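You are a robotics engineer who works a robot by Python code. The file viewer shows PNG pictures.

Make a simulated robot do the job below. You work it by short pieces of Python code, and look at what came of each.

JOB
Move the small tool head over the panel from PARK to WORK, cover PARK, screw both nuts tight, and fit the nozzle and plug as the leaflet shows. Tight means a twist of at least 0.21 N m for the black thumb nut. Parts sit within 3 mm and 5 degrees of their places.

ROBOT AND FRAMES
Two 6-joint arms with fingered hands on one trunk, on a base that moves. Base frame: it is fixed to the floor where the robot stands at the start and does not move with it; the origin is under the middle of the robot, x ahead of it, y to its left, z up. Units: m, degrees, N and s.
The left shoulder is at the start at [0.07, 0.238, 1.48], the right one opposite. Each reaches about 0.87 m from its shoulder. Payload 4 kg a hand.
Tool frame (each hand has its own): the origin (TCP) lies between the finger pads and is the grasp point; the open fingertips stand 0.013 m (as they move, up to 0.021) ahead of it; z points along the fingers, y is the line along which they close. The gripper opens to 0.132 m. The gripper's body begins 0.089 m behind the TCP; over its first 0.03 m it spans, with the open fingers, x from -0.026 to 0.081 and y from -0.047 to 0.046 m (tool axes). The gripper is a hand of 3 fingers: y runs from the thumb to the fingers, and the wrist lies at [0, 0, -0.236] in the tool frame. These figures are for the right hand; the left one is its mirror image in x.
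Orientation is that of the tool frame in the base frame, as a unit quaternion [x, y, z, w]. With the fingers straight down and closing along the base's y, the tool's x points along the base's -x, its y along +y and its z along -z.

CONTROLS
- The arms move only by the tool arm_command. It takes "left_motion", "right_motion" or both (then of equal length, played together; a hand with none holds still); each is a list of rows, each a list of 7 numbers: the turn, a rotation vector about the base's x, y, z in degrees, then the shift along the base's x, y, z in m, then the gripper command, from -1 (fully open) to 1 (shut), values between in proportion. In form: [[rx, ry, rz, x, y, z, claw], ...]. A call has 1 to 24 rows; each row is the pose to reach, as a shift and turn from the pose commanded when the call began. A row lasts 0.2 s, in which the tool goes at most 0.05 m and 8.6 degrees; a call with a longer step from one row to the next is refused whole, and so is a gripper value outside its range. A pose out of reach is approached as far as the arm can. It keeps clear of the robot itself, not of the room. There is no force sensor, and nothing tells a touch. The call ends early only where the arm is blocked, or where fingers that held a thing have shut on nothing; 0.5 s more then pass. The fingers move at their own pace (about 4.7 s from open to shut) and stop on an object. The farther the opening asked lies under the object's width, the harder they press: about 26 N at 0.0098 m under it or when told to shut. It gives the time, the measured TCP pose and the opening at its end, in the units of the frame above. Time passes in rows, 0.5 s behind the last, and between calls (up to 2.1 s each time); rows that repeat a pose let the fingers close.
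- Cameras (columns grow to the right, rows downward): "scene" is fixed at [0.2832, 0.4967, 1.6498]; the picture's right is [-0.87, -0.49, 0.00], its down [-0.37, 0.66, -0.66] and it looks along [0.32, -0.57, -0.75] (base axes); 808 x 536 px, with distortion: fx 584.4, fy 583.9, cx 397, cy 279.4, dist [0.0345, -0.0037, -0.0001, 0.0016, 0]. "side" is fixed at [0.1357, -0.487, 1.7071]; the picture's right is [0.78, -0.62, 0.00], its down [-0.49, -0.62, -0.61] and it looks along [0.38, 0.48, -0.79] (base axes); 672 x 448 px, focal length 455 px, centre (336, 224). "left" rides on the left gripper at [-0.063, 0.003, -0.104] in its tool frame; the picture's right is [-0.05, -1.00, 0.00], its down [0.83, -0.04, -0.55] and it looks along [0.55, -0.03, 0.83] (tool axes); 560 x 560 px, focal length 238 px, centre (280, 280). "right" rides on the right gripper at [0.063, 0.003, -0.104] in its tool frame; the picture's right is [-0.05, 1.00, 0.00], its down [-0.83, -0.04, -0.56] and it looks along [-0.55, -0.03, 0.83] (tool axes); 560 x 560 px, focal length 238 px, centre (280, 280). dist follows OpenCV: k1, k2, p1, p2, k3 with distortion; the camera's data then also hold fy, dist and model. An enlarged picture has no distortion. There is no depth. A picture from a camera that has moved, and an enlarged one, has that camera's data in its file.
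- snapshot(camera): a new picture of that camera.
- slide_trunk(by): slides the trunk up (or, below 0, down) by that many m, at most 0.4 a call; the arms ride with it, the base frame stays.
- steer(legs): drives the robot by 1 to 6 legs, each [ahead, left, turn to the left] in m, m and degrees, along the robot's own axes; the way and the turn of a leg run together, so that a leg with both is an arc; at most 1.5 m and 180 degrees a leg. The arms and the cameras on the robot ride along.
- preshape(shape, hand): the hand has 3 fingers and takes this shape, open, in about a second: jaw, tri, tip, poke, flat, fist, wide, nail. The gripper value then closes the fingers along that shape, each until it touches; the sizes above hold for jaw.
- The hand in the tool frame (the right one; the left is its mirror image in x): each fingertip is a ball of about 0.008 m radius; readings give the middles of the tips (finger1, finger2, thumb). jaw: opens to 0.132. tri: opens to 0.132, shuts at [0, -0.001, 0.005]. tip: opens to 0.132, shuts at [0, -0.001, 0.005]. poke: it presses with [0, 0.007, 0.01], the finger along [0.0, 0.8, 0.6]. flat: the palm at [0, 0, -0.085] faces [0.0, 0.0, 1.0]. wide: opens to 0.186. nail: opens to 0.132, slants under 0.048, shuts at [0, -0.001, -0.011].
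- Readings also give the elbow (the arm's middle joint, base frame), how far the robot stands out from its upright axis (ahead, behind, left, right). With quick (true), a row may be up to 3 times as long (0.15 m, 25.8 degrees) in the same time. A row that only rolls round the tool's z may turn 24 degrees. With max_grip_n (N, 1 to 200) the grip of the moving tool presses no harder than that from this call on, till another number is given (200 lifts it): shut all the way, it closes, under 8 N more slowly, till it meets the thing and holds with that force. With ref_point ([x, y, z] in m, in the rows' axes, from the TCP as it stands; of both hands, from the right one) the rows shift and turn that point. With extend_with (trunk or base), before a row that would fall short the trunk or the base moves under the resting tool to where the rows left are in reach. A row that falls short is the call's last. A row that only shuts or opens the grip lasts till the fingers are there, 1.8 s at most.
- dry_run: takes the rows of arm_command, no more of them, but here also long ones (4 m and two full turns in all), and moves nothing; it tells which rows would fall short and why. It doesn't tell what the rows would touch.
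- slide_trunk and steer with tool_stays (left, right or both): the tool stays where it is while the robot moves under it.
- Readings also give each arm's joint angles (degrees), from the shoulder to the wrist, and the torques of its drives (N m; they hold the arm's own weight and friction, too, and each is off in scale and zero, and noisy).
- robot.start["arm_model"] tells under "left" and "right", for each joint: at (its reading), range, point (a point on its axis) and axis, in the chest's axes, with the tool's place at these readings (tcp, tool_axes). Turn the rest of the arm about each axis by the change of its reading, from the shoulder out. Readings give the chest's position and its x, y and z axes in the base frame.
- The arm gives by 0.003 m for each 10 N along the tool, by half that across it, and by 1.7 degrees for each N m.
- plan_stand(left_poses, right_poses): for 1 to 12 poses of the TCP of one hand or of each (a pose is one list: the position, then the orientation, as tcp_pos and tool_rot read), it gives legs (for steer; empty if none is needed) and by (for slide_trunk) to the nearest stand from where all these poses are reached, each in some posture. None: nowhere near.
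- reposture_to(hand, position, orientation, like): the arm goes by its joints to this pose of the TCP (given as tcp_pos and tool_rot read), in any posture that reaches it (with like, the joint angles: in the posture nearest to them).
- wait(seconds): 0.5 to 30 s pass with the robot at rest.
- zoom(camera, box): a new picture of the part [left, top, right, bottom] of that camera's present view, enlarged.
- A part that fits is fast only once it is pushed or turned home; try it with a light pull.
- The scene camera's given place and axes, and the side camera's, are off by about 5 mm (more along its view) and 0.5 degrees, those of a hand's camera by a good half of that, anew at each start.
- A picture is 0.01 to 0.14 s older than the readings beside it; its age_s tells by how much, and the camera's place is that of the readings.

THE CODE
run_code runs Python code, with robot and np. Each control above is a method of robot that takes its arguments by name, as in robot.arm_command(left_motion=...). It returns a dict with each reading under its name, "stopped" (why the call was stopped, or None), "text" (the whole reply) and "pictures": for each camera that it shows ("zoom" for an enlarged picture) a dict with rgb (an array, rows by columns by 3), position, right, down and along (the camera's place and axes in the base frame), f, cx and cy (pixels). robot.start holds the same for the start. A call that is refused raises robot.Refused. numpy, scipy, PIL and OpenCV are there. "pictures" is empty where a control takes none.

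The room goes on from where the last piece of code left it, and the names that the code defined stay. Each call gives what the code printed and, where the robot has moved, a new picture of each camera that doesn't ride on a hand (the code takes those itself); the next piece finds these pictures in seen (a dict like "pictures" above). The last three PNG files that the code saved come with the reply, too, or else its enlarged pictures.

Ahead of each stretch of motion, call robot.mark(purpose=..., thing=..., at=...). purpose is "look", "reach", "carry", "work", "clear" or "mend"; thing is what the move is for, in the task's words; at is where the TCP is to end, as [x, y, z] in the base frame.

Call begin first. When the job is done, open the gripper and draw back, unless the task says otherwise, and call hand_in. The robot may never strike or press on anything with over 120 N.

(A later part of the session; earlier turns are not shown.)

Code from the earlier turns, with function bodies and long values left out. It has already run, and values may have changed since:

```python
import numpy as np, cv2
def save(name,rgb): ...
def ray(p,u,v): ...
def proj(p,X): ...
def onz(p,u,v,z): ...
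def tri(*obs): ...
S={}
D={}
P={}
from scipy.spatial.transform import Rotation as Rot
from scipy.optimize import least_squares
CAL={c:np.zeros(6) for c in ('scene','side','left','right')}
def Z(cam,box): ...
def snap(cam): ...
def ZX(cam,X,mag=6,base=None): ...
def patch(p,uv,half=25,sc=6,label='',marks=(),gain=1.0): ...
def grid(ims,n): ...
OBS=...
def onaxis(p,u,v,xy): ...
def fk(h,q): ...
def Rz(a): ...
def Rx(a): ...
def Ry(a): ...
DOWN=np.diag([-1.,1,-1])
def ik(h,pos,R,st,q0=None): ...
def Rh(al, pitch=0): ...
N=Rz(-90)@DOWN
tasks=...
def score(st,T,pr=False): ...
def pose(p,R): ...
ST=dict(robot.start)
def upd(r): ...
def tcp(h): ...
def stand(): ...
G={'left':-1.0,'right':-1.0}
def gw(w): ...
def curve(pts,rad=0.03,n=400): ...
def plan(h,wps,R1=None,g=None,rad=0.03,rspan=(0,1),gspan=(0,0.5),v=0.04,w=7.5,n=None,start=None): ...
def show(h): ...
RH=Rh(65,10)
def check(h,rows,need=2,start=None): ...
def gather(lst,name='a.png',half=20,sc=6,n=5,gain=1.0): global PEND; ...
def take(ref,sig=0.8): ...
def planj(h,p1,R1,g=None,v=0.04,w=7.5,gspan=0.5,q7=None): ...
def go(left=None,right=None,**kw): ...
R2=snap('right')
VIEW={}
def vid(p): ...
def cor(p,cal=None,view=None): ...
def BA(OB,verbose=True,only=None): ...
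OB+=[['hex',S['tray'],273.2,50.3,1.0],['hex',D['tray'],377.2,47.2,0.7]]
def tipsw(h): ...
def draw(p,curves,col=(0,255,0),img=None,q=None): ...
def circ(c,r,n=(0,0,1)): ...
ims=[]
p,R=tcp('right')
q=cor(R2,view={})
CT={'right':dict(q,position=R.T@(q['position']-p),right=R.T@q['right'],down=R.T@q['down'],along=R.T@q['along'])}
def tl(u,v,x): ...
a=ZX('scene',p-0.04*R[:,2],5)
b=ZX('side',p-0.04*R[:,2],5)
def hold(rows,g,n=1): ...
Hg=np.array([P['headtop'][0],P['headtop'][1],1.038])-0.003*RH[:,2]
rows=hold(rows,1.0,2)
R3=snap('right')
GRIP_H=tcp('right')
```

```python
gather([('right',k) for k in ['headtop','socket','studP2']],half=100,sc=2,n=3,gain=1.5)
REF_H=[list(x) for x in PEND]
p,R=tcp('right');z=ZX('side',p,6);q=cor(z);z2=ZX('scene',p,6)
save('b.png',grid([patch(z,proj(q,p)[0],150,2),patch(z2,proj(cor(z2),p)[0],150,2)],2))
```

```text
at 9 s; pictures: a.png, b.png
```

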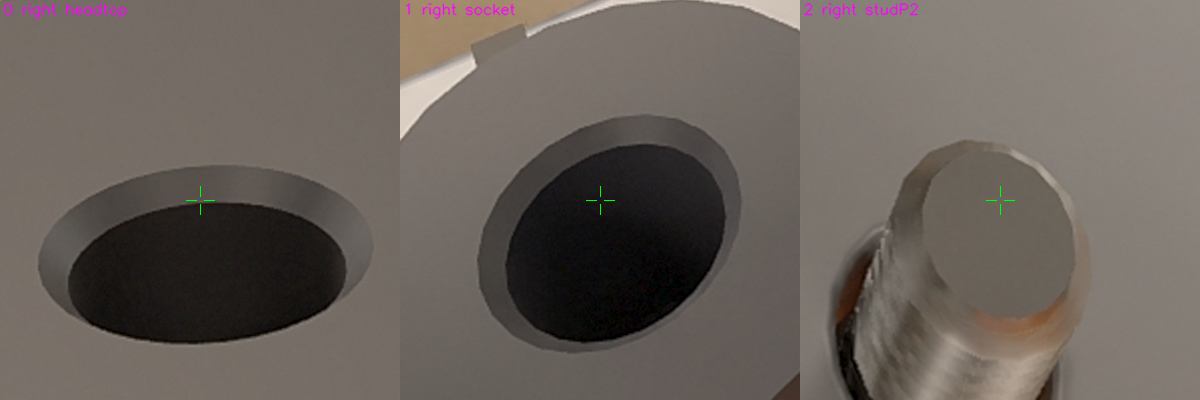

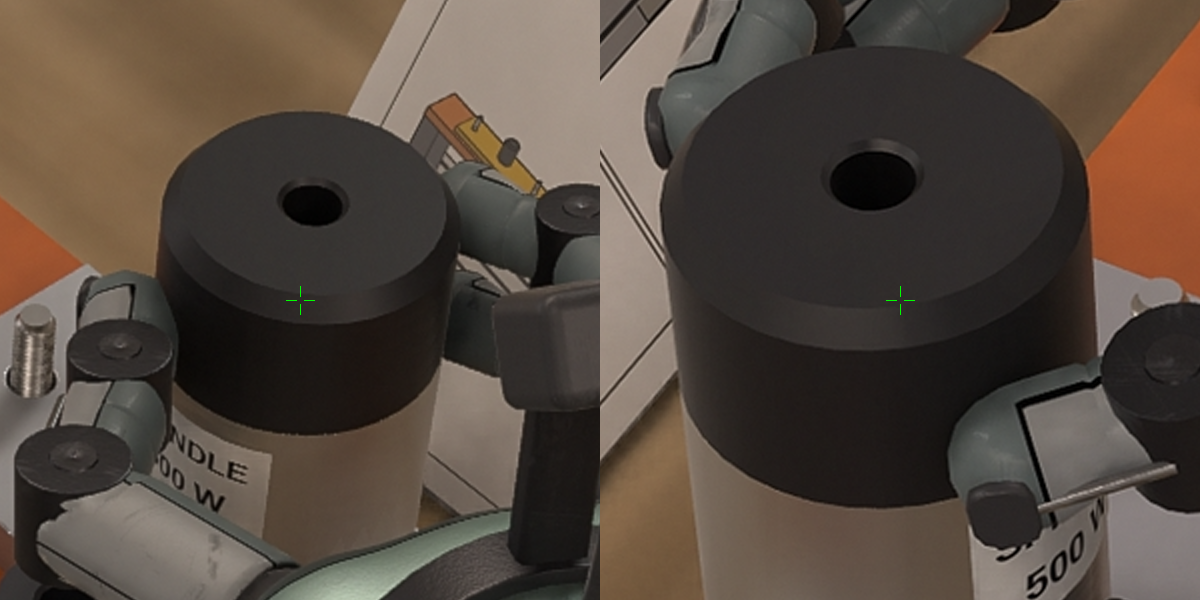

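```python
OB+=take({0:(206,252),1:(610,233),2:(998,234)},1.2);BA(OB,verbose=False,only=['headtop','socket','studW1','studW2','studP1','studP2','hex','nutA','nutB'])
for k in ['knob','noztip','plugtip']: P[k]=tri(*[(cor(o[1]),o[2],o[3]) for o in OBS if o[0]==k])[0]
p,R=tcp('right')
up=[[0,0,0,0,0,z,1] for z in (0.004,0.012,0.024,0.040,0.060)]
rest=plan('right',[p+[0,0,0.15],p+[0,-0.08,0.15]],None,1.0,rad=0.02,v=0.03,start=(p+[0,0,0.06],R));rest[:,5]+=0.06
rows=np.vstack([up,rest]);print(rows[:,3:6]);assert check('right',rows)
robot.mark(purpose='carry',thing='tool head',at=(p+[0,-0.08,0.15]).tolist())
r=go(right=rows)
R4=snap('right');save('b.png',np.hstack([R3['rgb'],R4['rgb']]))
```

```text
rms 0.37027054061390674 []
headtop [ 0.6475 -0.0121  1.0613] [0.0012 0.0011 0.0015]
hex [0.6037 0.2373 0.9714] [0.0013 0.0015 0.0017]
nutA [0.5526 0.2813 0.8518] [0.0014 0.0015 0.0018]
nutB [0.511  0.2276 0.8518] [0.0014 0.0014 0.0018]
socket [ 0.5954 -0.0134  0.995 ] [0.0012 0.001  0.0016]
studP1 [0.6457 0.0542 0.9839] [0.0012 0.0012 0.0016]
studP2 [ 0.6493 -0.0781  0.9839] [0.0012 0.001  0.0016]
studW1 [ 0.6517 -0.1662  0.9839] [0.0013 0.0009 0.0016]
studW2 [ 0.6552 -0.2984  0.9839] [0.0013 0.0009 0.0016]
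[[ 0.      0.      0.004 ]
 [ 0.      0.      0.012 ]
 [ 0.      0.      0.024 ]
 [ 0.      0.      0.04  ]
 [ 0.      0.      0.06  ]
 [ 0.      0.      0.0735]
 [ 0.      0.      0.1006]
 [ 0.      0.      0.1277]
 [ 0.     -0.0124  0.1491]
 [ 0.     -0.0394  0.15  ]
 [ 0.     -0.0665  0.15  ]
 [ 0.     -0.08    0.15  ]]
right 12 margins [22, 22, 22, 22, 22, 21, 21, 21, 23, 27, 30, 32] [ 25.   9.   0.  75.  83. -70.  15.]
right [ 0.6452 -0.0957  1.189 ] z [ 0.4204  0.8898 -0.1774] y [ 0.9043 -0.427   0.001 ] w 0.046 q [24.3, 9.2, 0.0, 76.4, 83.3, -69.7, 15.4] tau [13.38, 1.55, 0.36, 12.91, 2.37, 1.46, 0.25] tips [[0.0116, 0.0319, 0.005], [-0.0116, 0.0312, 0.0048], [0.0005, -0.03, 0.004]]
at 13 s; pictures: scene, side, b.png
```

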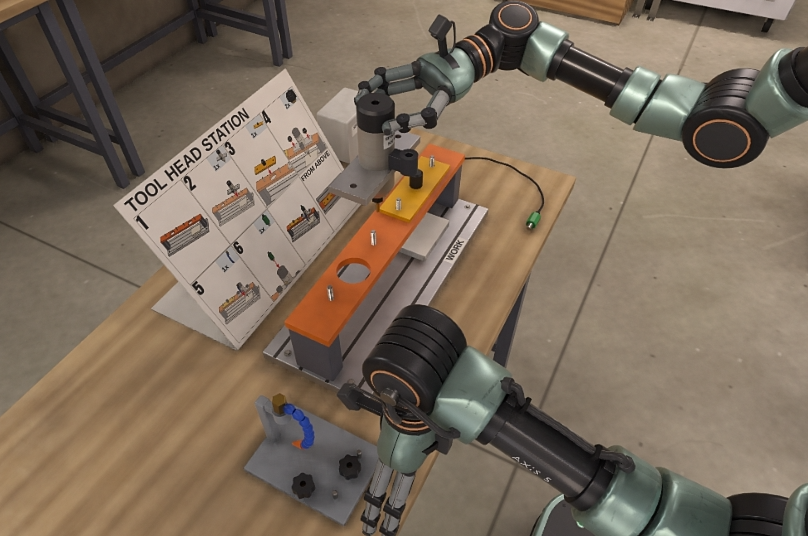

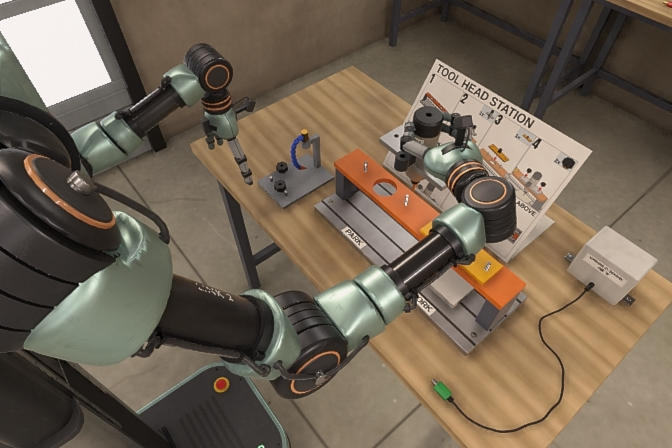

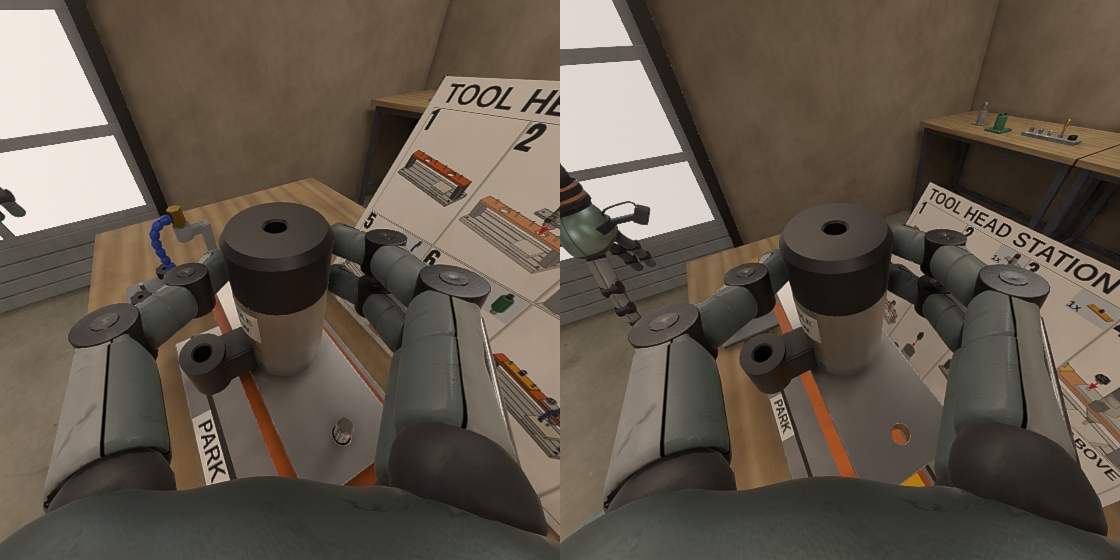

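```python
for st in [(0.065,-0.222,-13,1.479),(0.075,-0.225,-13,1.479),(0.075,-0.235,-13,1.479),(0.085,-0.235,-13,1.479)]:
    print(st,round(score(st,tasks,True),1))
```

```text
cover (9, array([  33.,  -14.,    0.,   66.,  -12., -100.,   19.]))
   coverP (9, array([  21.,   15.,    0.,   84.,   14., -106.,   12.]))
   W2 (4, array([ 40., -19.,   0.,  45., -14., -87.,  26.]))
   W2up (3, array([ 40., -20.,   0.,  51., -15., -93.,  25.]))
   nutA (42, array([  9.,  40.,   0.,  44.,  44., -64., -17.]))
   nutB (49, array([ -7.,  40.,   0.,  67.,  44., -66.,  -3.]))
   noz (30, array([  6.,  49.,   0.,  74.,  48., -85.,  91.]))
   nozW (4, array([  23.,  -19.,    0.,   82.,  -19., -106.,  106.]))
   head (10, array([ 30., -13.,   0.,  37.,  77., -65., -19.]))
   headup (6, array([ 22., -17.,   0.,  73.,  62., -75.,  10.]))
   plug (4, array([  8., -19.,   0.,  63., -20., -73.,  -4.]))
   plugin None
(0.065, -0.222, -13, 1.479) -40
   cover (8, array([  31.,  -15.,    0.,   70.,  -13., -101.,   18.]))
   coverP (8, array([  19.,   15.,    0.,   87.,   15., -107.,   12.]))
   W2 (4, array([ 37., -19.,   0.,  50., -15., -89.,  25.]))
   W2up (3, array([ 37., -20.,   0.,  56., -16., -94.,  24.]))
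   nutA (45, array([  6.,  40.,   0.,  47.,  46., -64., -16.]))
   nutB (50, array([ -9.,  40.,   0.,  69.,  45., -65.,  -2.]))
   noz (31, array([  3.,  51.,   0.,  76.,  51., -84.,  92.]))
   nozW (3, array([  21.,  -20.,    0.,   85.,  -20., -106.,  105.]))
   head (10, array([ 27., -13.,   0.,  42.,  75., -66., -17.]))
   headup (5, array([ 20., -18.,   0.,  76.,  61., -75.,  10.]))
   plug (3, array([  6., -20.,   0.,  66., -20., -74.,  -5.]))
   plugin (11, array([ 38., -12.,   0.,  28.,  85., -78., -23.]))
(0.075, -0.225, -13, 1.479) 2.7
   cover (9, array([  30.,  -14.,    0.,   71.,  -12., -102.,   17.]))
   coverP (9, array([  19.,   17.,    0.,   87.,   17., -106.,   12.]))
   W2 (4, array([ 36., -19.,   0.,  53., -15., -90.,  24.]))
   W2up (4, array([ 36., -19.,   0.,  58., -16., -95.,  23.]))
   nutA (42, array([  7.,  41.,   0.,  44.,  47., -63., -19.]))
   nutB (50, array([ -9.,  41.,   0.,  67.,  46., -65.,  -3.]))
   noz (32, array([  3.,  51.,   0.,  74.,  52., -83.,  91.]))
   nozW (4, array([  20.,  -19.,    0.,   86.,  -19., -107.,  104.]))
   head (9, array([ 27., -14.,   0.,  42.,  75., -65., -17.]))
   headup (4, array([ 20., -19.,   0.,  76.,  59., -75.,  10.]))
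   plug (2, array([  6., -21.,   0.,  65., -21., -73.,  -4.]))
   plugin (11, array([ 38., -12.,   0.,  28.,  85., -77., -24.]))
(0.075, -0.235, -13, 1.479) 2.4
   cover (8, array([  28.,  -15.,    0.,   74.,  -13., -103.,   17.]))
   coverP (8, array([  17.,   17.,    0.,   90.,   17., -107.,   13.]))
   W2 (4, array([ 33., -19.,   0.,  56., -16., -91.,  24.]))
   W2up (3, array([ 33., -20.,   0.,  61., -17., -96.,  23.]))
   nutA (46, array([  4.,  42.,   0.,  48.,  48., -63., -17.]))
   nutB (51, array([-11.,  42.,   0.,  69.,  47., -64.,  -2.]))
   noz (33, array([  0.,  53.,   0.,  77.,  54., -82.,  92.]))
   nozW (3, array([  19.,  -20.,    0.,   89.,  -20., -107.,  103.]))
   head (9, array([ 24., -14.,   0.,  47.,  73., -66., -16.]))
   headup (3, array([ 18., -20.,   0.,  79.,  59., -76.,  11.]))
   plug (2, array([  4., -21.,   0.,  68., -22., -73.,  -5.]))
   plugin (10, array([ 33., -13.,   0.,  36.,  83., -78., -20.]))
(0.085, -0.235, -13, 1.479) 2.1
at 13 s; pictures: none, as the robot has not moved
```

```python
robot.mark(purpose='carry',thing='tool head',at=[0.68,-0.465,1.189])
r=upd(robot.steer(legs=[[0.097,-0.216,-13]]));print(r['text']);print(stand())
print(score(stand(),tasks,True))
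save('b.png',np.hstack([snap('left')['rgb'],snap('right')['rgb']]))
print(snap('scene')['position'],snap('side')['position'])
```

```text
clock: 15.0
left_tcp_pos: [0.5271, -0.0796, 0.9865]
left_tool_rot: [0.112, 0.994, 0.002, -0.001]
left_gripper_width: 0.1319
left_shape: jaw
left_fingertips: [[-0.0123, 0.0741, 0.0052], [0.0125, 0.0746, 0.0051], [-0.0004, -0.0757, 0.004]]
left_joint angles: [-1.0, 1.7, 0.0, 108.4, 1.7, -107.3, 90.6]
left_joint torques: [9.22, 0.0, -0.02, 6.7, -0.09, -0.06, -0.05]
left_elbow: [0.2213, -0.0025, 1.1616]
right_tcp_pos: [0.6829, -0.4635, 1.188]
right_tool_rot: [0.69, 0.335, 0.577, -0.281]
right_gripper_width: 0.046
right_shape: jaw
right_fingertips: [[0.0116, 0.0319, 0.005], [-0.0116, 0.0312, 0.0048], [0.0005, -0.03, 0.004]]
right_joint angles: [24.3, 9.2, 0.0, 76.4, 83.3, -69.8, 15.4]
right_joint torques: [12.85, 1.6, 0.08, 13.33, 2.45, 1.15, 0.19]
right_elbow: [0.2295, -0.5597, 1.2026]
trunk travel left (down, up): [-0.925, 0.015]
robot x, y, heading: [0.0769, -0.2265, -12.8]
stands out: [0.696, 0.26, 0.327, 0.364]
chest position: [0.0801, -0.2295, 1.4793]
chest axes: [[0.9749, -0.2226, -0.0047], [0.2226, 0.9749, 0.0019], [0.0042, -0.0029, 1.0]]
(0.0801, -0.2295, -12.8, 1.4793)
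   cover (8, array([  29.,  -15.,    0.,   72.,  -13., -102.,   18.]))
   coverP (8, array([  19.,   16.,    0.,   88.,   16., -107.,   12.]))
   W2 (3, array([ 36., -20.,   0.,  53., -16., -90.,  25.]))
   W2up (2, array([ 35., -21.,   0.,  58., -17., -95.,  23.]))
   nutA (45, array([  5.,  41.,   0.,  47.,  46., -64., -17.]))
   nutB (50, array([-10.,  41.,   0.,  69.,  45., -65.,  -2.]))
   noz (31, array([  2.,  51.,   0.,  76.,  52., -84.,  92.]))
   nozW (3, array([  20.,  -20.,    0.,   87.,  -20., -107.,  104.]))
   head (9, array([ 25., -14.,   0.,  45.,  74., -66., -16.]))
   headup (4, array([ 19., -19.,   0.,  78.,  60., -76.,  11.]))
   plug (3, array([  5., -20.,   0.,  67., -21., -74.,  -5.]))
   plugin (11, array([ 35., -12.,   0.,  33.,  84., -78., -21.]))
2.4575646700092193
[0.2832 0.4967 1.6498] [ 0.1357 -0.487   1.7071]
at 15 s; pictures: scene, side, b.png
```

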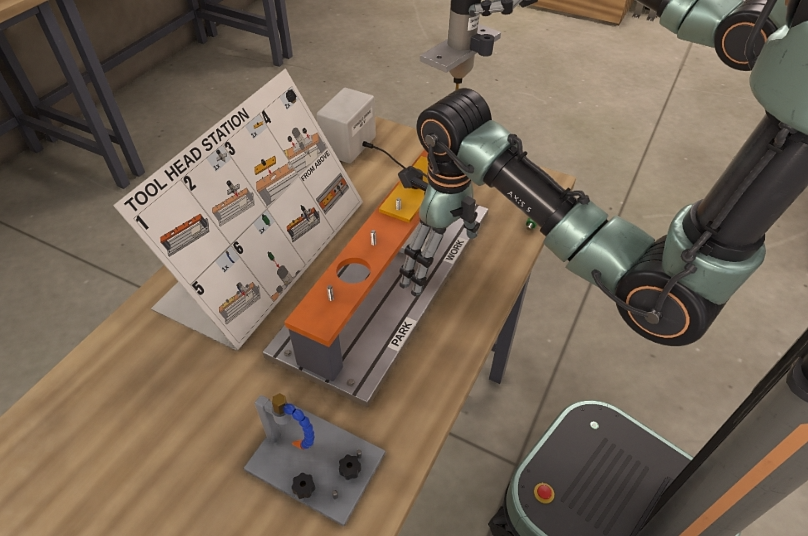

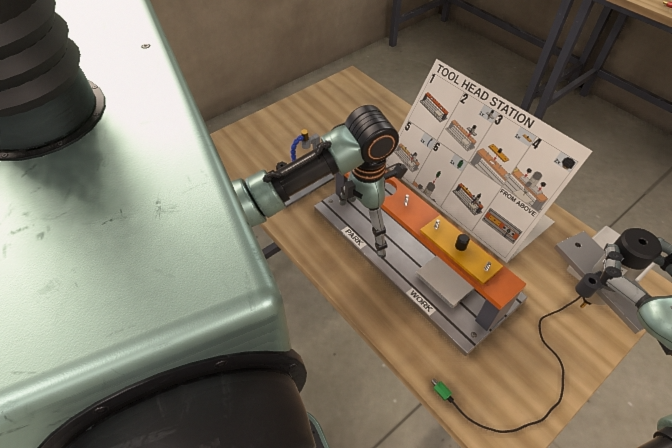

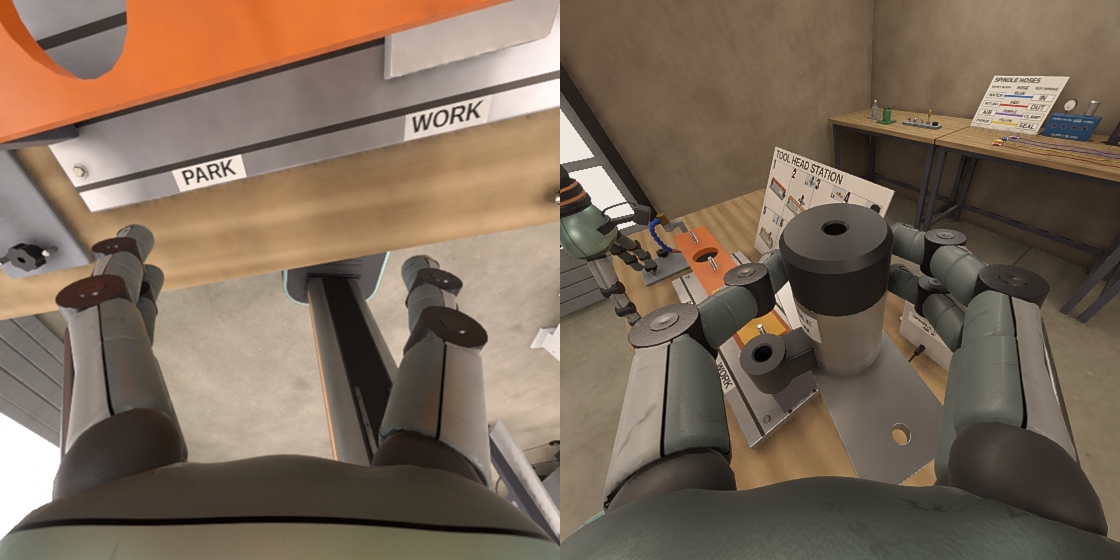

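```python
HEADPTS={k:P[k].copy() for k in ['headtop','socket','hp_nl','hp_fl','hp_nr']}
def carried(Xw,grip,h):
    p0,R0_=grip;p,R=tcp(h);return p+R@R0_.T@(np.array(Xw)-p0)
for k,v in HEADPTS.items(): P['c_'+k]=carried(v,GRIP_H,'right')
gather([('right',k) for k in ['studP1','studP2','studW1','bolt_nr']]+[('left',k) for k in ['nutB','pegB']]+[('side','c_'+k) for k in ['headtop','socket','hp_nl','hp_fl']]+[('scene','c_'+k) for k in ['socket','hp_nl']],half=50,sc=3,n=4,gain=1.3)
```

```text
at 15 s; pictures: a.png
```

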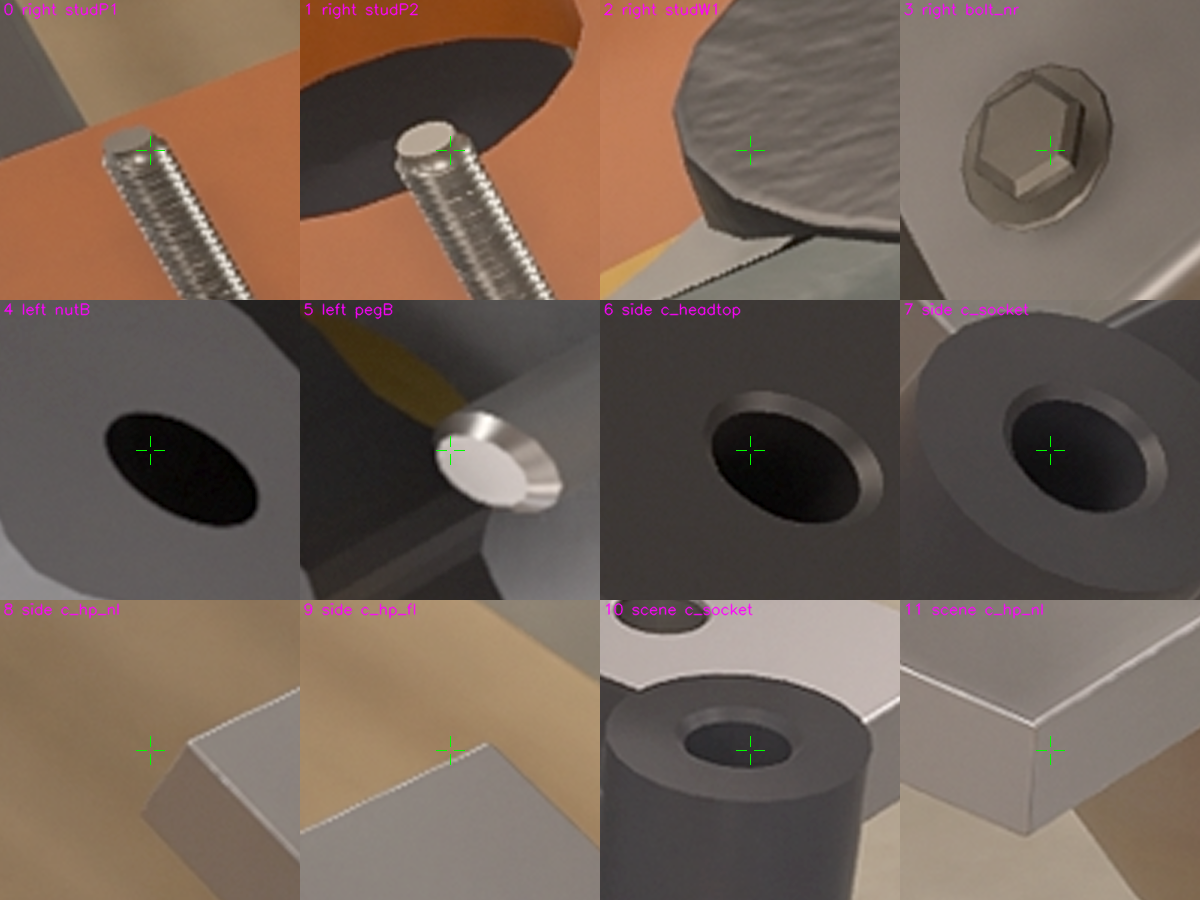

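```python
new=take({0:(128,143),1:(426,139),3:(1022,131),4:(182,470),5:(481,470)},1.0)
c=take({6:(793,457),7:(1084,448),8:(189,740),9:(488,742),10:(738,737),11:(1032,724)})
for k,i,j in(('c_socket',1,4),('c_hp_nl',2,5)):
    X,e=tri((cor(c[i][1]),c[i][2],c[i][3]),(cor(c[j][1]),c[j][2],c[j][3]));print(k,X-P[k],e)
STAND=1;ODO={0:np.zeros(3),1:np.zeros(3)};OC=np.array([0.08,-0.23,0])
for o in new:o[1]['stand']=1
def odo(X,R,d):
    B=Rz(np.degrees(d[2]));return OC+B@(np.array(X)-OC)+[d[0],d[1],0],B@R
def Z(cam,box):
    p=dict(robot.zoom(camera=cam, box=[int(round(b)) for b in box])['pictures']['zoom']); p['cam']=cam; p['stand']=STAND if cam in('left','right') else 0; return p
def snap(cam):
    p=dict(robot.snapshot(camera=cam)['pictures'][cam]); p['cam']=cam; p['stand']=STAND if cam in('left','right') else 0; return p
def orth(p):
    U,_,Vt=np.linalg.svd(np.stack([p['right'],p['down'],p['along']],1));return U@Vt
def cor(p,cal=None,view=None):
    c=(CAL if cal is None else cal)[p['cam']]+(VIEW if view is None else view).get(vid(p),0)
    C,R=odo(p['position'],orth(p),ODO[p.get('stand',0)])
    q=dict(p);q['position']=C+R@c[3:];q['right'],q['down'],q['along']=(R@Rot.from_rotvec(c[:3]).as_matrix()).T
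    return q
def tcp(h): return odo(ST[h+'_tcp_pos'],Rot.from_quat(ST[h+'_tool_rot']).as_matrix(),ODO[STAND])
def BA(OB,verbose=True,only=None):
    names=sorted({o[0] for o in OB}); cams=list(CAL); views=sorted({vid(o[1]) for o in OB if o[1]['cam'] in('left','right')})
    nv=len(views);ns=len(ODO)-1;o1=24+6*nv;off=o1+3*ns
    X0=[tri(*[(cor(o[1]),o[2],o[3]) for o in OB if o[0]==n])[0] if n not in P else P[n] for n in names]
    Rn=np.array([orth(o[1]) for o in OB]);Cn=np.array([o[1]['position'] for o in OB]);ci=np.array([cams.index(o[1]['cam']) for o in OB]);si=np.array([o[1].get('stand',0) for o in OB])
    vi=np.array([views.index(vid(o[1])) if vid(o[1]) in views else nv for o in OB]);ni=np.array([names.index(o[0]) for o in OB])
    fo=np.array([o[1]['f'] for o in OB]);uv=np.array([[o[2]-o[1]['cx'],o[3]-o[1]['cy']] for o in OB]);sg=np.array([o[4] for o in OB])
    def f(x):
        cal=x[:24].reshape(4,6);V=np.vstack([x[24:o1].reshape(-1,6),np.zeros(6)]);XX=x[off:].reshape(-1,3);X=dict(zip(names,XX))
        Od=np.vstack([np.zeros(3),x[o1:off].reshape(-1,3)]);d=Od[si]
        Xr=Rot.from_rotvec(-d*[0,0,1]).apply(XX[ni]-OC-d*[1,1,0])+OC
        c=cal[ci]+V[vi];l=np.einsum('nji,nj->ni',Rn,Xr-Cn)-c[:,3:];l=Rot.from_rotvec(-c[:,:3]).apply(l)
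        r=list(((fo[:,None]*l[:,:2]/l[:,2:]-uv)/sg[:,None]).ravel())
        for i,cn in enumerate(cams):
            k=1 if cn in('scene','side') else 0.55
            r+=list(cal[i][:3]/(np.radians(0.45)*k))+list(cal[i][3:]/(np.array([.004,.004,.008])*k))
        r+=list((V[:-1]/np.r_[[np.radians(0.13)]*3,[0.0005]*3]).ravel())+list((np.diff(Od,axis=0)/[.005,.005,.007]).ravel())
        for g in (['studP1','studP2','studW1','studW2'],['cov_nl','cov_fl','cov_nr','cov_fr'],['hp_nl','hp_fl','hp_nr'],['pegA','pegB'],['nutA','nutB'],['br_nr','br_fr']):
            z=np.array([X[n][2] for n in g]); r+=list((z-z.mean())/0.00015)
        r+=list((X['headtop'][:2]-(X['hp_fl']+X['hp_nr'])[:2]/2)/0.0002)
        return np.array(r)
    x0=np.concatenate([CAL[c] for c in cams]+[VIEW.get(v,np.zeros(6)) for v in views]+[ODO[i+1] for i in range(ns)]+X0)
    s=least_squares(f,x0,x_scale=0.001,loss='soft_l1',f_scale=2.5)
    for i,c in enumerate(cams): CAL[c]=s.x[6*i:6*i+6]
    for i,v in enumerate(views): VIEW[v]=s.x[24+6*i:30+6*i]
    for i in range(ns): ODO[i+1]=s.x[o1+3*i:o1+3*i+3]
    for i,n in enumerate(names): P[n]=s.x[off+3*i:off+3+3*i]
    sd=np.sqrt(np.diag(np.linalg.inv(s.jac.T@s.jac)));rr=f(s.x)
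    print('rms',np.sqrt(np.mean(rr[:2*len(OB)]**2)),[(i,OB[i][0],OB[i][1]['cam'],rr[2*i:2*i+2].round(1)) for i in range(len(OB)) if np.abs(rr[2*i:2*i+2]).max()>2.5],'odo',ODO,sd[o1:off])
    if verbose:
        for c in cams: print(c,np.degrees(CAL[c][:3]),CAL[c][3:])
        for v in views: print(v[0],np.array(v[1:]),np.degrees(VIEW[v][:3]),VIEW[v][3:])
    for i,n in enumerate(names):
        if only is None or n in only: print(n,P[n],sd[off+3*i:off+3+3*i])
    for k in ['noztip','plugtip']: P[k]=tri(*[(cor(o[1]),o[2],o[3]) for o in OBS if o[0]==k])[0]
    P['knob']=np.mean([P[k] for k in ['cov_nl','cov_fl','cov_nr','cov_fr']],0)+[0,0,0.031]
OB+=new;KEY=['headtop','studW1','studW2','studP1','studP2','nutB']
BA(OB,only=KEY);print(P['knob']);show('left');show('right')
```

```text
c_socket [ 0.002  -0.0016  0.0002] [0.0001, 0.0001]
c_hp_nl [ 0.0028 -0.0017  0.0011] [0.0, 0.0]
rms 0.36054158665436215 [] odo {0: array([0., 0., 0.]), 1: array([ 0.0013, -0.0014, -0.0017])} [0.0012 0.0016 0.0023]
scene [-0.1922  0.0142  0.049 ] [ 0.0003 -0.0005  0.0055]
side [ 0.0014 -0.3925 -0.276 ] [ 0.0045  0.0007 -0.0094]
left [-0.0578 -0.1694  0.0319] [-0.0003  0.0007 -0.0029]
right [-0.0132 -0.0931  0.0808] [0.0012 0.0005 0.0021]
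left [0.4696 0.2469 1.0907] [-0.0032  0.0022  0.0308] [ 0.0001 -0.      0.    ]
left [ 0.5891 -0.0902  1.0895] [-0.0126 -0.0477 -0.022 ] [-0.0001  0.0001 -0.0001]
right [ 0.326  -0.4595  1.2417] [ 0.0362  0.1182 -0.0539] [ 0.0002 -0.0001 -0.0002]
right [ 0.3986 -0.3739  1.231 ] [ 0.0145 -0.1368  0.1087] [-0.0002  0.0001  0.0002]
right [ 0.5852 -0.1532  1.1283] [-0.1089 -0.0009  0.0179] [0.     0.0006 0.0004]
right [ 0.6099 -0.099   1.1183] [ 0.0813 -0.0265 -0.0126] [-0.0001 -0.0008 -0.0004]
right [ 0.6289 -0.5388  1.268 ] [-0.0299  0.0169 -0.0333] [ 0.0001  0.0001 -0.    ]
headtop [ 0.6476 -0.0119  1.0611] [0.0012 0.001  0.0015]
nutB [0.5111 0.2278 0.8516] [0.0014 0.0014 0.0017]
studP1 [0.6459 0.0544 0.9836] [0.0012 0.0011 0.0016]
studP2 [ 0.6495 -0.0779  0.9837] [0.0012 0.001  0.0016]
studW1 [ 0.6519 -0.1661  0.9836] [0.0012 0.0009 0.0016]
studW2 [ 0.6554 -0.2983  0.9836] [0.0013 0.0009 0.0016]
[ 0.6535 -0.2321  0.9933]
left [ 0.5287 -0.0817  0.9865] z [-0.0015  0.0042 -1.    ] y [0.2242 0.9745 0.0037] w 0.1319 q [-1.0, 1.7, 0.0, 108.4, 1.7, -107.3, 90.6] tau [9.22, 0.0, -0.02, 6.7, -0.09, -0.06, -0.05] tips [[-0.0123, 0.0741, 0.0052], [0.0125, 0.0746, 0.0051], [-0.0004, -0.0757, 0.004]]
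right [ 0.6838 -0.4659  1.188 ] z [ 0.6092  0.7732 -0.1764] y [ 0.7854 -0.619  -0.0012] w 0.046 q [24.3, 9.2, 0.0, 76.4, 83.3, -69.8, 15.4] tau [12.85, 1.6, 0.08, 13.33, 2.45, 1.15, 0.19] tips [[0.0116, 0.0319, 0.005], [-0.0116, 0.0312, 0.0048], [0.0005, -0.03, 0.004]]
at 15 s; pictures: none, as the robot has not moved
```

```python
RC=Rz(1.5)@DOWN;Cg=P['knob']*[1,1,0]+[0,0,0.985]-0.0015*RC[:,1]
rows=plan('left',[[0.575,-0.135,1.032],Cg+[0,0,0.038]],RC,gw(0.048),rad=0.04,gspan=(0,0.3),v=0.022)
assert check('left',rows)
robot.mark(purpose='reach',thing='cover',at=Cg.tolist())
r=go(left=rows);print(Cg)
save('b.png',snap('left')['rgb'])
gather([('left',k) for k in ['studW1','studW2','cov_fl','cov_fr','cov_nl','cov_nr','br_fr','knob']],half=75,sc=2,n=4,gain=1.2)
```

```text
left 11 margins [7, 5, 4, 3, 4, 5, 6, 8, 9, 8, 8] [  30.  -15.    0.   71.  -13. -101.  109.]
left [ 0.5912 -0.1553  1.0298] z [-0.006   0.0003 -1.    ] y [ 0.0896  0.996  -0.0003] w 0.0472 q [14.6, -9.6, 0.0, 96.8, -9.9, -111.3, 96.7] tau [14.84, -1.4, -0.01, 6.19, 0.1, 0.0, -0.03] tips [[-0.0122, 0.0306, 0.0063], [0.0122, 0.0302, 0.0063], [0.0001, -0.0329, 0.0048]]
!! left hand out of reach, approached as far as the arm can: row 7 (row 7: the arm would meet the robot's body; short by 0.023 m and 2.0 degrees)
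[ 0.6536 -0.2336  0.985 ]
at 17 s; pictures: scene, side, b.png, a.png
```

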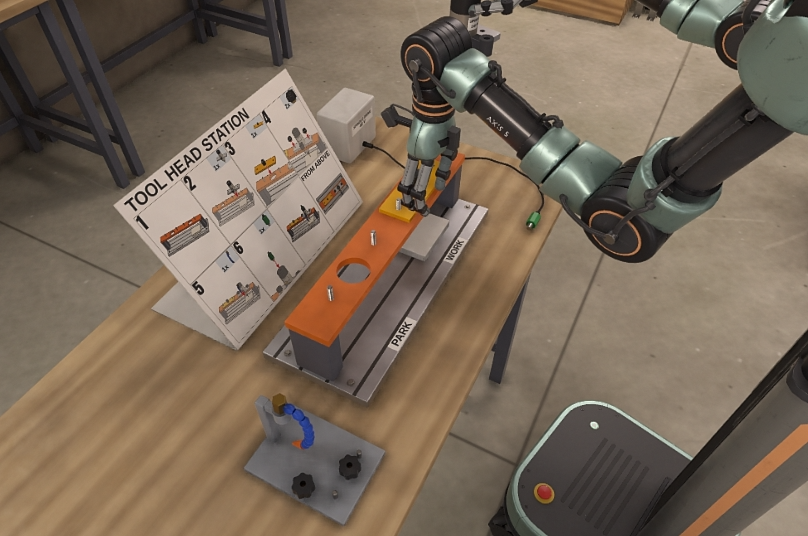

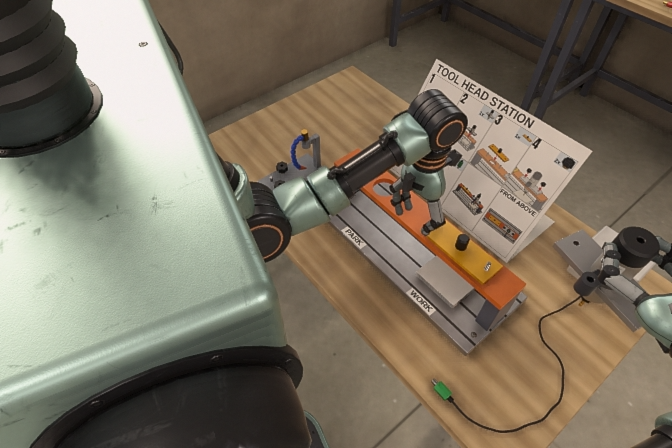

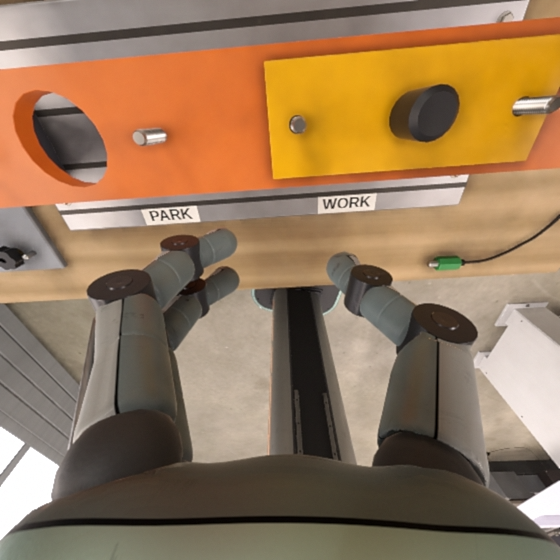

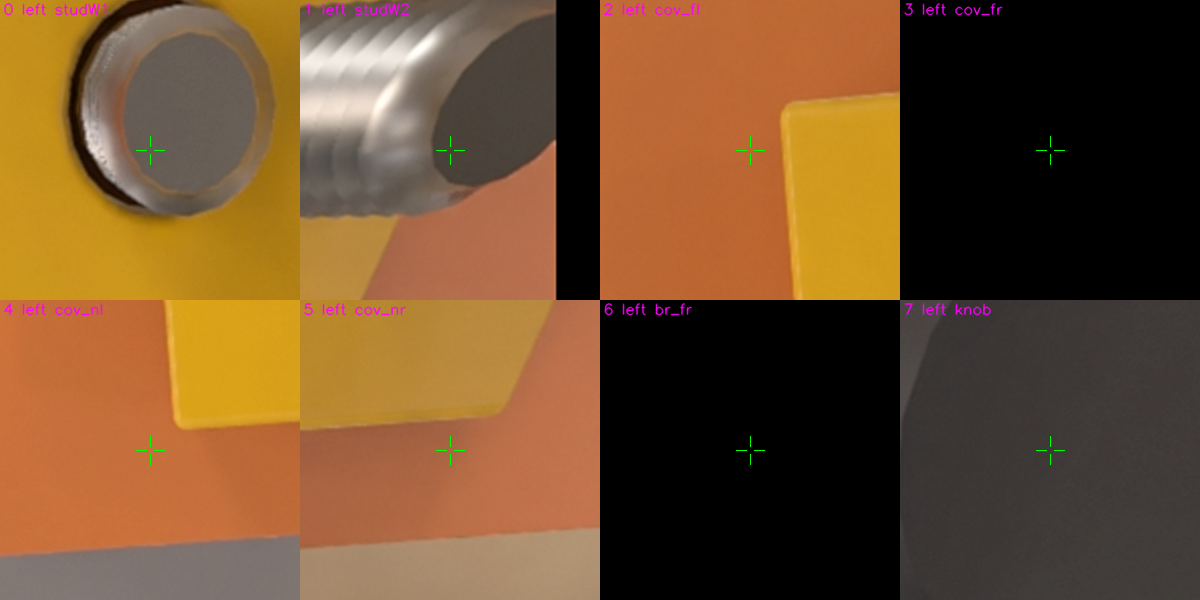

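```python
OB+=take({0:(191,114),1:(507,106),2:(780,103),4:(177,431),5:(500,415)},1.2)
BA(OB,verbose=False,only=KEY)
def stand():
    c=ST['chest position'];a=np.array(ST['chest axes']);d=ODO[STAND];return (c[0]+d[0],c[1]+d[1],np.degrees(np.arctan2(a[0][1],a[0][0])+d[2]),c[2])
def rowto(h,p1,R1):
    p0,R0_=tcp(h);return list(np.degrees(Rot.from_matrix(R1@R0_.T).as_rotvec()))+list(np.array(p1)-p0)+[G[h]]
def fkw(h,q):
    st=stand();x,R,_,_=fk(h,q);B=Rz(st[2]);return B@x+[st[0],st[1],st[3]],B@R
def dry(h,rows): return robot.dry_run(**{h+'_motion':[[float(x) for x in r] for r in rows]})['text']
import time
for h,n,p_,R_ in tasks[:8]:
    if n in('cover','W2','W2up','nozW'):
        t0=time.time();print(n,dry(h,[rowto(h,p_,RC)]),round(time.time()-t0,1))
print(dry('left',[rowto('left',Cg,RC)]))
print(dry('right',[rowto('right',[.653,-.233,1.175],RH)]))
```

```text
rms 0.38954788918356476 [] odo {0: array([0., 0., 0.]), 1: array([ 0.0005, -0.0007, -0.0018])} [0.001  0.0016 0.0022]
headtop [ 0.6476 -0.0117  1.061 ] [0.0012 0.001  0.0014]
nutB [0.5111 0.2282 0.8514] [0.0013 0.0014 0.0017]
studP1 [0.6459 0.0546 0.9835] [0.0012 0.0011 0.0015]
studP2 [ 0.6495 -0.0778  0.9836] [0.0012 0.0009 0.0015]
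studW1 [ 0.6519 -0.1661  0.9835] [0.0012 0.0009 0.0015]
studW2 [ 0.6553 -0.2981  0.9835] [0.0013 0.0008 0.0015]
cover left hand would fall short: row 1 (row 1: the arm would meet the robot's body; short by 0.1 m and 6.0 degrees; no clear posture reaches the last pose from here; it does with the base 0.0 m ahead and -0.1 to the left; it does with the tool turned by [-15.0, 0.0, 0.0] degrees about the base axes; with extend_with the robot looks for a place from which the rows are in reach)
left fingertips at the last pose, as now bent (base frame): [[0.663, -0.201, 1.019], [0.639, -0.202, 1.019], [0.653, -0.265, 1.021]] 0.3
W2 left hand would fall short: row 1 (row 1: the arm would meet the robot's body; short by 0.163 m and 7.0 degrees; no clear posture reaches the last pose from here; it does with the base 0.0 m ahead and -0.1 to the left; it does with the tool turned by [-30.0, -1.0, 0.0] degrees about the base axes; with extend_with the robot looks for a place from which the rows are in reach)
left fingertips at the last pose, as now bent (base frame): [[0.664, -0.267, 0.981], [0.64, -0.268, 0.981], [0.654, -0.331, 0.983]] 0.3
W2up left hand would fall short: row 1 (row 1: the arm would meet the robot's body; short by 0.158 m and 7.0 degrees; no clear posture reaches the last pose from here; it does with the base 0.0 m ahead and -0.1 to the left; it does with the tool turned by [-30.0, -1.0, 0.0] degrees about the base axes; with extend_with the robot looks for a place from which the rows are in reach)
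left fingertips at the last pose, as now bent (base frame): [[0.664, -0.267, 1.009], [0.64, -0.268, 1.009], [0.654, -0.331, 1.011]] 0.3
nozW left hand would fall short: row 1 (row 1: the arm would meet the robot's body; short by 0.08 m and 6.0 degrees; no clear posture reaches the last pose from here; it does with the base -0.1 m ahead and 0.0 to the left; it does with the tool turned by [-11.0, 10.0, 0.0] degrees about the base axes; with extend_with the robot looks for a place from which the rows are in reach)
left fingertips at the last pose, as now bent (base frame): [[0.61, -0.202, 1.029], [0.586, -0.203, 1.029], [0.6, -0.266, 1.031]] 0.2
left hand would fall short: row 1 (row 1: the arm would meet the robot's body; short by 0.11 m and 6.0 degrees; no clear posture reaches the last pose from here; it does with the base 0.0 m ahead and -0.1 to the left; it does with the tool turned by [-15.0, 0.0, 0.0] degrees about the base axes; with extend_with the robot looks for a place from which the rows are in reach)
left fingertips at the last pose, as now bent (base frame): [[0.664, -0.202, 0.979], [0.64, -0.202, 0.979], [0.654, -0.266, 0.981]]
right hand would fall short: row 1 (row 1: the arm would meet the robot's body; short by 0.072 m and 4.0 degrees; the last pose is in reach with the trunk moved by -0.45 m; with extend_with the robot looks for a place from which the rows are in reach)
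right fingertips at the last pose, as now bent (base frame): [[0.685, -0.239, 1.186], [0.683, -0.243, 1.162], [0.627, -0.216, 1.174]]
at 17 s; pictures: scene, side
```

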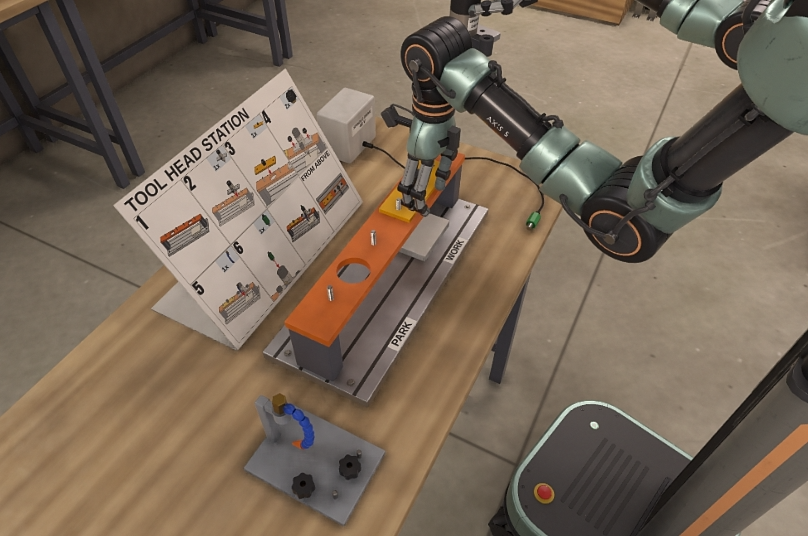

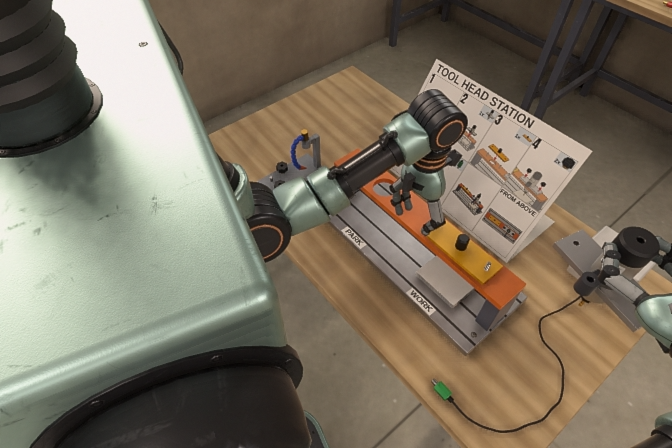

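```python
for h in('left','right'):
  for q1 in (0,10,20,30,40,50,60):
    e=max(25,100-q1) if h=='left' else max(30,85-q1)
    qs=[5,0]+list(range(-4,-24,-1));rows=[]
    for q2 in qs:
        q=[q1,q2,0,e,0,-90,95] if h=='left' else [q1,q2,0,e,70,-30,10]
        rows.append(rowto(h,*fkw(h,q)))
    t=dry(h,rows).split('\n')[0]
    import re
    m=re.search(r'rows? (\d+)',t) if 'short' in t else None
    print(h,q1,qs[int(m.group(1))-1] if m else None,t[:170])
```

```text
left 0 -11 left hand would fall short: row 10, 11, 12, 13, 14, 15, 16, 17, 18, 19, 20, 21, 22 (row 10: the arm would meet the robot's body; short by 0.007 m and 1.0 degrees; no clea
left 10 -11 left hand would fall short: row 10, 11, 12, 13, 14, 15, 16, 17, 18, 19, 20, 21, 22 (row 10: the arm would meet the robot's body; short by 0.012 m and 1.0 degrees; no clea
left 20 -11 left hand would fall short: row 10, 11, 12, 13, 14, 15, 16, 17, 18, 19, 20, 21, 22 (row 10: the arm would meet the robot's body; short by 0.01 m and 1.0 degrees; no clear
left 30 -14 left hand would fall short: row 13, 14, 15, 16, 17, 18, 19, 20, 21, 22 (row 13: the arm would meet the robot's body; short by 0.012 m and 1.0 degrees; no clear posture re
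left 40 -17 left hand would fall short: row 16, 17, 18, 19, 20, 21, 22 (row 16: the arm would meet the robot's body; short by 0.012 m and 1.0 degrees; no clear posture reaches the la
left 50 -19 left hand would fall short: row 18, 19, 20, 21, 22 (row 18: the arm would meet the robot's body; short by 0.005 m and 0.0 degrees; the last pose is in reach with the trun
left 60 -21 left hand would fall short: row 20, 21, 22 (row 20: the arm would meet the robot's body; short by 0.005 m and 0.0 degrees; the last pose is in reach with the trunk moved 
right 0 -11 right hand would fall short: row 10, 11, 12, 13, 14, 15, 16, 17, 18, 19, 20, 21, 22 (row 10: the arm would meet the robot's body; short by 0.01 m and 1.0 degrees; the las
right 10 -10 right hand would fall short: row 9, 10, 11, 12, 13, 14, 15, 16, 17, 18, 19, 20, 21, 22 (row 9: the arm would meet the robot's body; short by 0.005 m and 1.0 degrees; the 
right 20 -10 right hand would fall short: row 9, 10, 11, 12, 13, 14, 15, 16, 17, 18, 19, 20, 21, 22 (row 9: the arm would meet the robot's body; short by 0.004 m and 0.0 degrees; the 
right 30 -14 right hand would fall short: row 13, 14, 15, 16, 17, 18, 19, 20, 21, 22 (row 13: the arm would meet the robot's body; short by 0.012 m and 1.0 degrees; the last pose is i
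right 40 -17 right hand would fall short: row 16, 17, 18, 19, 20, 21, 22 (row 16: the arm would meet the robot's body; short by 0.014 m and 1.0 degrees; the last pose is in reach with
right 50 -19 right hand would fall short: row 18, 19, 20, 21, 22 (row 18: the arm would meet the robot's body; short by 0.005 m and 0.0 degrees; the last pose is in reach with the tru
right 60 -22 right hand would fall short: row 21, 22 (row 21: the arm would meet the robot's body; short by 0.017 m and 1.0 degrees; the last pose is in reach with the trunk moved by
at 17 s; pictures: scene, side
```

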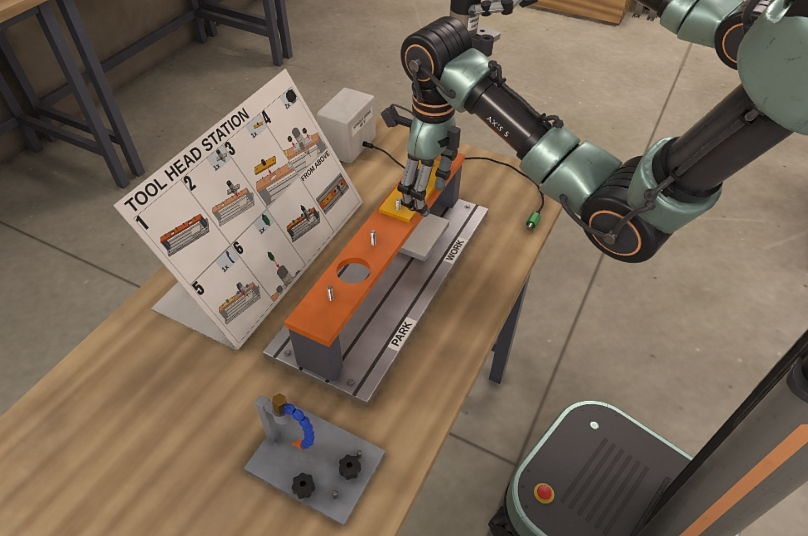

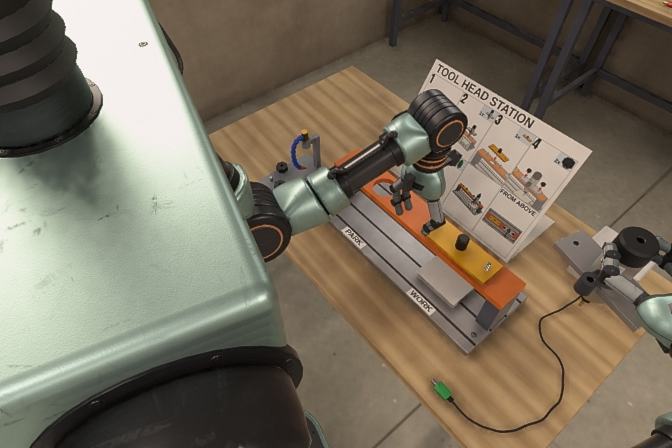

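```python
def q2min(q1): return np.interp(q1,[20,30,40,50,60,75],[-9,-12.5,-15.5,-18,-20,-22])
_ik=ik
def ik(h,pos,R,st,q0=None):
    b=_ik(h,pos,R,st,q0)
    return None if b is None else (min(b[0],b[1][1]-q2min(b[1][0])),b[1],b[2])
GEO={}
for h in('left','right'):
    es=np.linspace(2,144,100);pp=np.array([fk(h,[0,0,0,e,0,0,0])[2] for e in es]);w=pp[:,5]-pp[:,1];fa=pp[:,5]-pp[:,4]
    GEO[h]=(es,w,fa/np.linalg.norm(fa,axis=1)[:,None],pp[0,1])
print(np.linalg.norm(GEO['left'][1],axis=1)[:20:2])
def fastm(h,pos,R,SS):
    es,w,fa,sh=GEO[h];W=np.array(pos)-0.2363*R[:,2];t=np.radians(SS[:,2]);dx,dy=W[0]-SS[:,0],W[1]-SS[:,1]
    v=np.stack([np.cos(t)*dx+np.sin(t)*dy,-np.sin(t)*dx+np.cos(t)*dy,W[2]-SS[:,3]],1)-sh;d=np.linalg.norm(v,axis=1)
    zt=np.stack([np.cos(t)*R[0,2]+np.sin(t)*R[1,2],-np.sin(t)*R[0,2]+np.cos(t)*R[1,2],R[2,2]+0*t],1)
    if h=='right': v[:,1]*=-1;zt[:,1]*=-1
    dd=np.linalg.norm(w,axis=1);i0=dd.argmax();I=lambda y:np.interp(-d,-dd[i0:],y[i0:])
    e=I(es);wx,wz=I(w[:,0]),I(w[:,2]);s=v[:,1]/-wz;q2=np.arcsin(np.clip(s,-1,1))
    q1=np.arctan2(v[:,0],-v[:,2])-np.arctan2(wx,-wz*np.cos(q2));fx,fz=I(fa[:,0]),I(fa[:,2])
    f=np.stack([fx*np.cos(q1)-fz*np.cos(q2)*np.sin(q1),-fz*np.sin(q2),fx*np.sin(q1)+fz*np.cos(q2)*np.cos(q1)],1)
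    q6=np.degrees(np.arccos((f*zt).sum(1).clip(-1,1)));q1=np.degrees(q1);q2=np.degrees(q2)
    return np.min([q2-q2min(q1),(115-q6)/2,(dd.max()-0.003-d)*250,(q1+66)/2,(0.97-s)*60],0)
gx,gy,gt,gz=np.meshgrid(np.arange(-0.08,0.2,0.01),np.arange(-0.5,0.1,0.01),np.arange(-35,16,2.5),np.arange(1.2,1.495,0.02),indexing='ij');SS=np.stack([gx.ravel(),gy.ravel(),gt.ravel(),gz.ravel()],1)
T1=[('left','cover',[.653,-.233,1.025],N),('left','cover0',[.653,-.233,.985],N),('left','coverP',[.647,-.012,1.025],N),('right','head',[.652,-.234,1.04],Rh(65,10)),('right','headup',[.652,-.234,1.17],Rh(65,10))]
T2=tasks[2:8]+[('left','W1up',[.652,-.166,1.015],N)]
T3=[tasks[10],tasks[11]]
M={}
for n,T in(('T1',T1),('T2',T2),('T3',T3)): M[n]=np.min([fastm(h,p_,R_,SS) for h,_,p_,R_ in T],0)
for n,m in list(M.items())+[('T12',np.minimum(M['T1'],M['T2'])),('T23',np.minimum(M['T3'],M['T2']))]:
    print(n,[(SS[i].round(2).tolist(),m[i].round(1)) for i in np.argsort(-m)[:4]])
    k=np.where(SS[:,3]>1.47)[0];print('   hi',[(SS[i].round(2).tolist(),m[i].round(1)) for i in k[np.argsort(-m[k])[:4]]])
```

```text
[0.637  0.638  0.6386 0.6388 0.6386 0.6381 0.6371 0.6357 0.6339 0.6317]
T1 [([0.01, -0.2, -10.0, 1.42], np.float64(2.3)), ([-0.0, -0.2, -10.0, 1.4], np.float64(1.9)), ([-0.0, -0.24, -5.0, 1.38], np.float64(1.8)), ([-0.0, -0.18, -12.5, 1.4], np.float64(1.8))]
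   hi [([0.03, -0.22, -7.5, 1.48], np.float64(0.2)), ([0.03, -0.24, -5.0, 1.48], np.float64(-0.1)), ([0.03, -0.21, -7.5, 1.48], np.float64(-0.3)), ([0.03, -0.23, -7.5, 1.48], np.float64(-0.4))]
T2 [([0.02, -0.2, -22.5, 1.48], np.float64(4.2)), ([0.02, -0.18, -25.0, 1.48], np.float64(4.2)), ([0.02, -0.19, -25.0, 1.48], np.float64(3.9)), ([0.03, -0.18, -25.0, 1.48], np.float64(3.7))]
   hi [([0.02, -0.2, -22.5, 1.48], np.float64(4.2)), ([0.02, -0.18, -25.0, 1.48], np.float64(4.2)), ([0.02, -0.19, -25.0, 1.48], np.float64(3.9)), ([0.03, -0.18, -25.0, 1.48], np.float64(3.7))]
T3 [([0.1, -0.11, 15.0, 1.48], np.float64(22.0)), ([0.12, -0.1, 12.5, 1.48], np.float64(21.9)), ([0.09, -0.08, 15.0, 1.46], np.float64(21.9)), ([0.11, -0.12, 15.0, 1.48], np.float64(21.8))]
   hi [([0.1, -0.11, 15.0, 1.48], np.float64(22.0)), ([0.12, -0.1, 12.5, 1.48], np.float64(21.9)), ([0.11, -0.12, 15.0, 1.48], np.float64(21.8)), ([0.1, -0.1, 15.0, 1.48], np.float64(21.8))]
T12 [([-0.0, -0.17, -17.5, 1.38], np.float64(-0.6)), ([-0.0, -0.19, -15.0, 1.38], np.float64(-0.7)), ([-0.0, -0.18, -17.5, 1.38], np.float64(-0.8)), ([-0.01, -0.2, -15.0, 1.36], np.float64(-0.8))]
   hi [([0.03, -0.23, -12.5, 1.48], np.float64(-4.1)), ([0.02, -0.24, -10.0, 1.48], np.float64(-4.3)), ([0.03, -0.22, -12.5, 1.48], np.float64(-4.3)), ([0.04, -0.21, -15.0, 1.48], np.float64(-4.6))]
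T23 [([0.02, -0.06, -22.5, 1.28], np.float64(-3.5)), ([0.02, -0.06, -22.5, 1.3], np.float64(-4.0)), ([0.03, -0.04, -25.0, 1.28], np.float64(-4.0)), ([0.02, -0.07, -22.5, 1.3], np.float64(-4.2))]
   hi [([0.03, -0.22, -10.0, 1.48], np.float64(-6.6)), ([0.02, -0.24, -7.5, 1.48], np.float64(-6.6)), ([0.03, -0.24, -7.5, 1.48], np.float64(-6.9)), ([0.03, -0.21, -10.0, 1.48], np.float64(-7.1))]
at 17 s; pictures: none, as the robot has not moved
```

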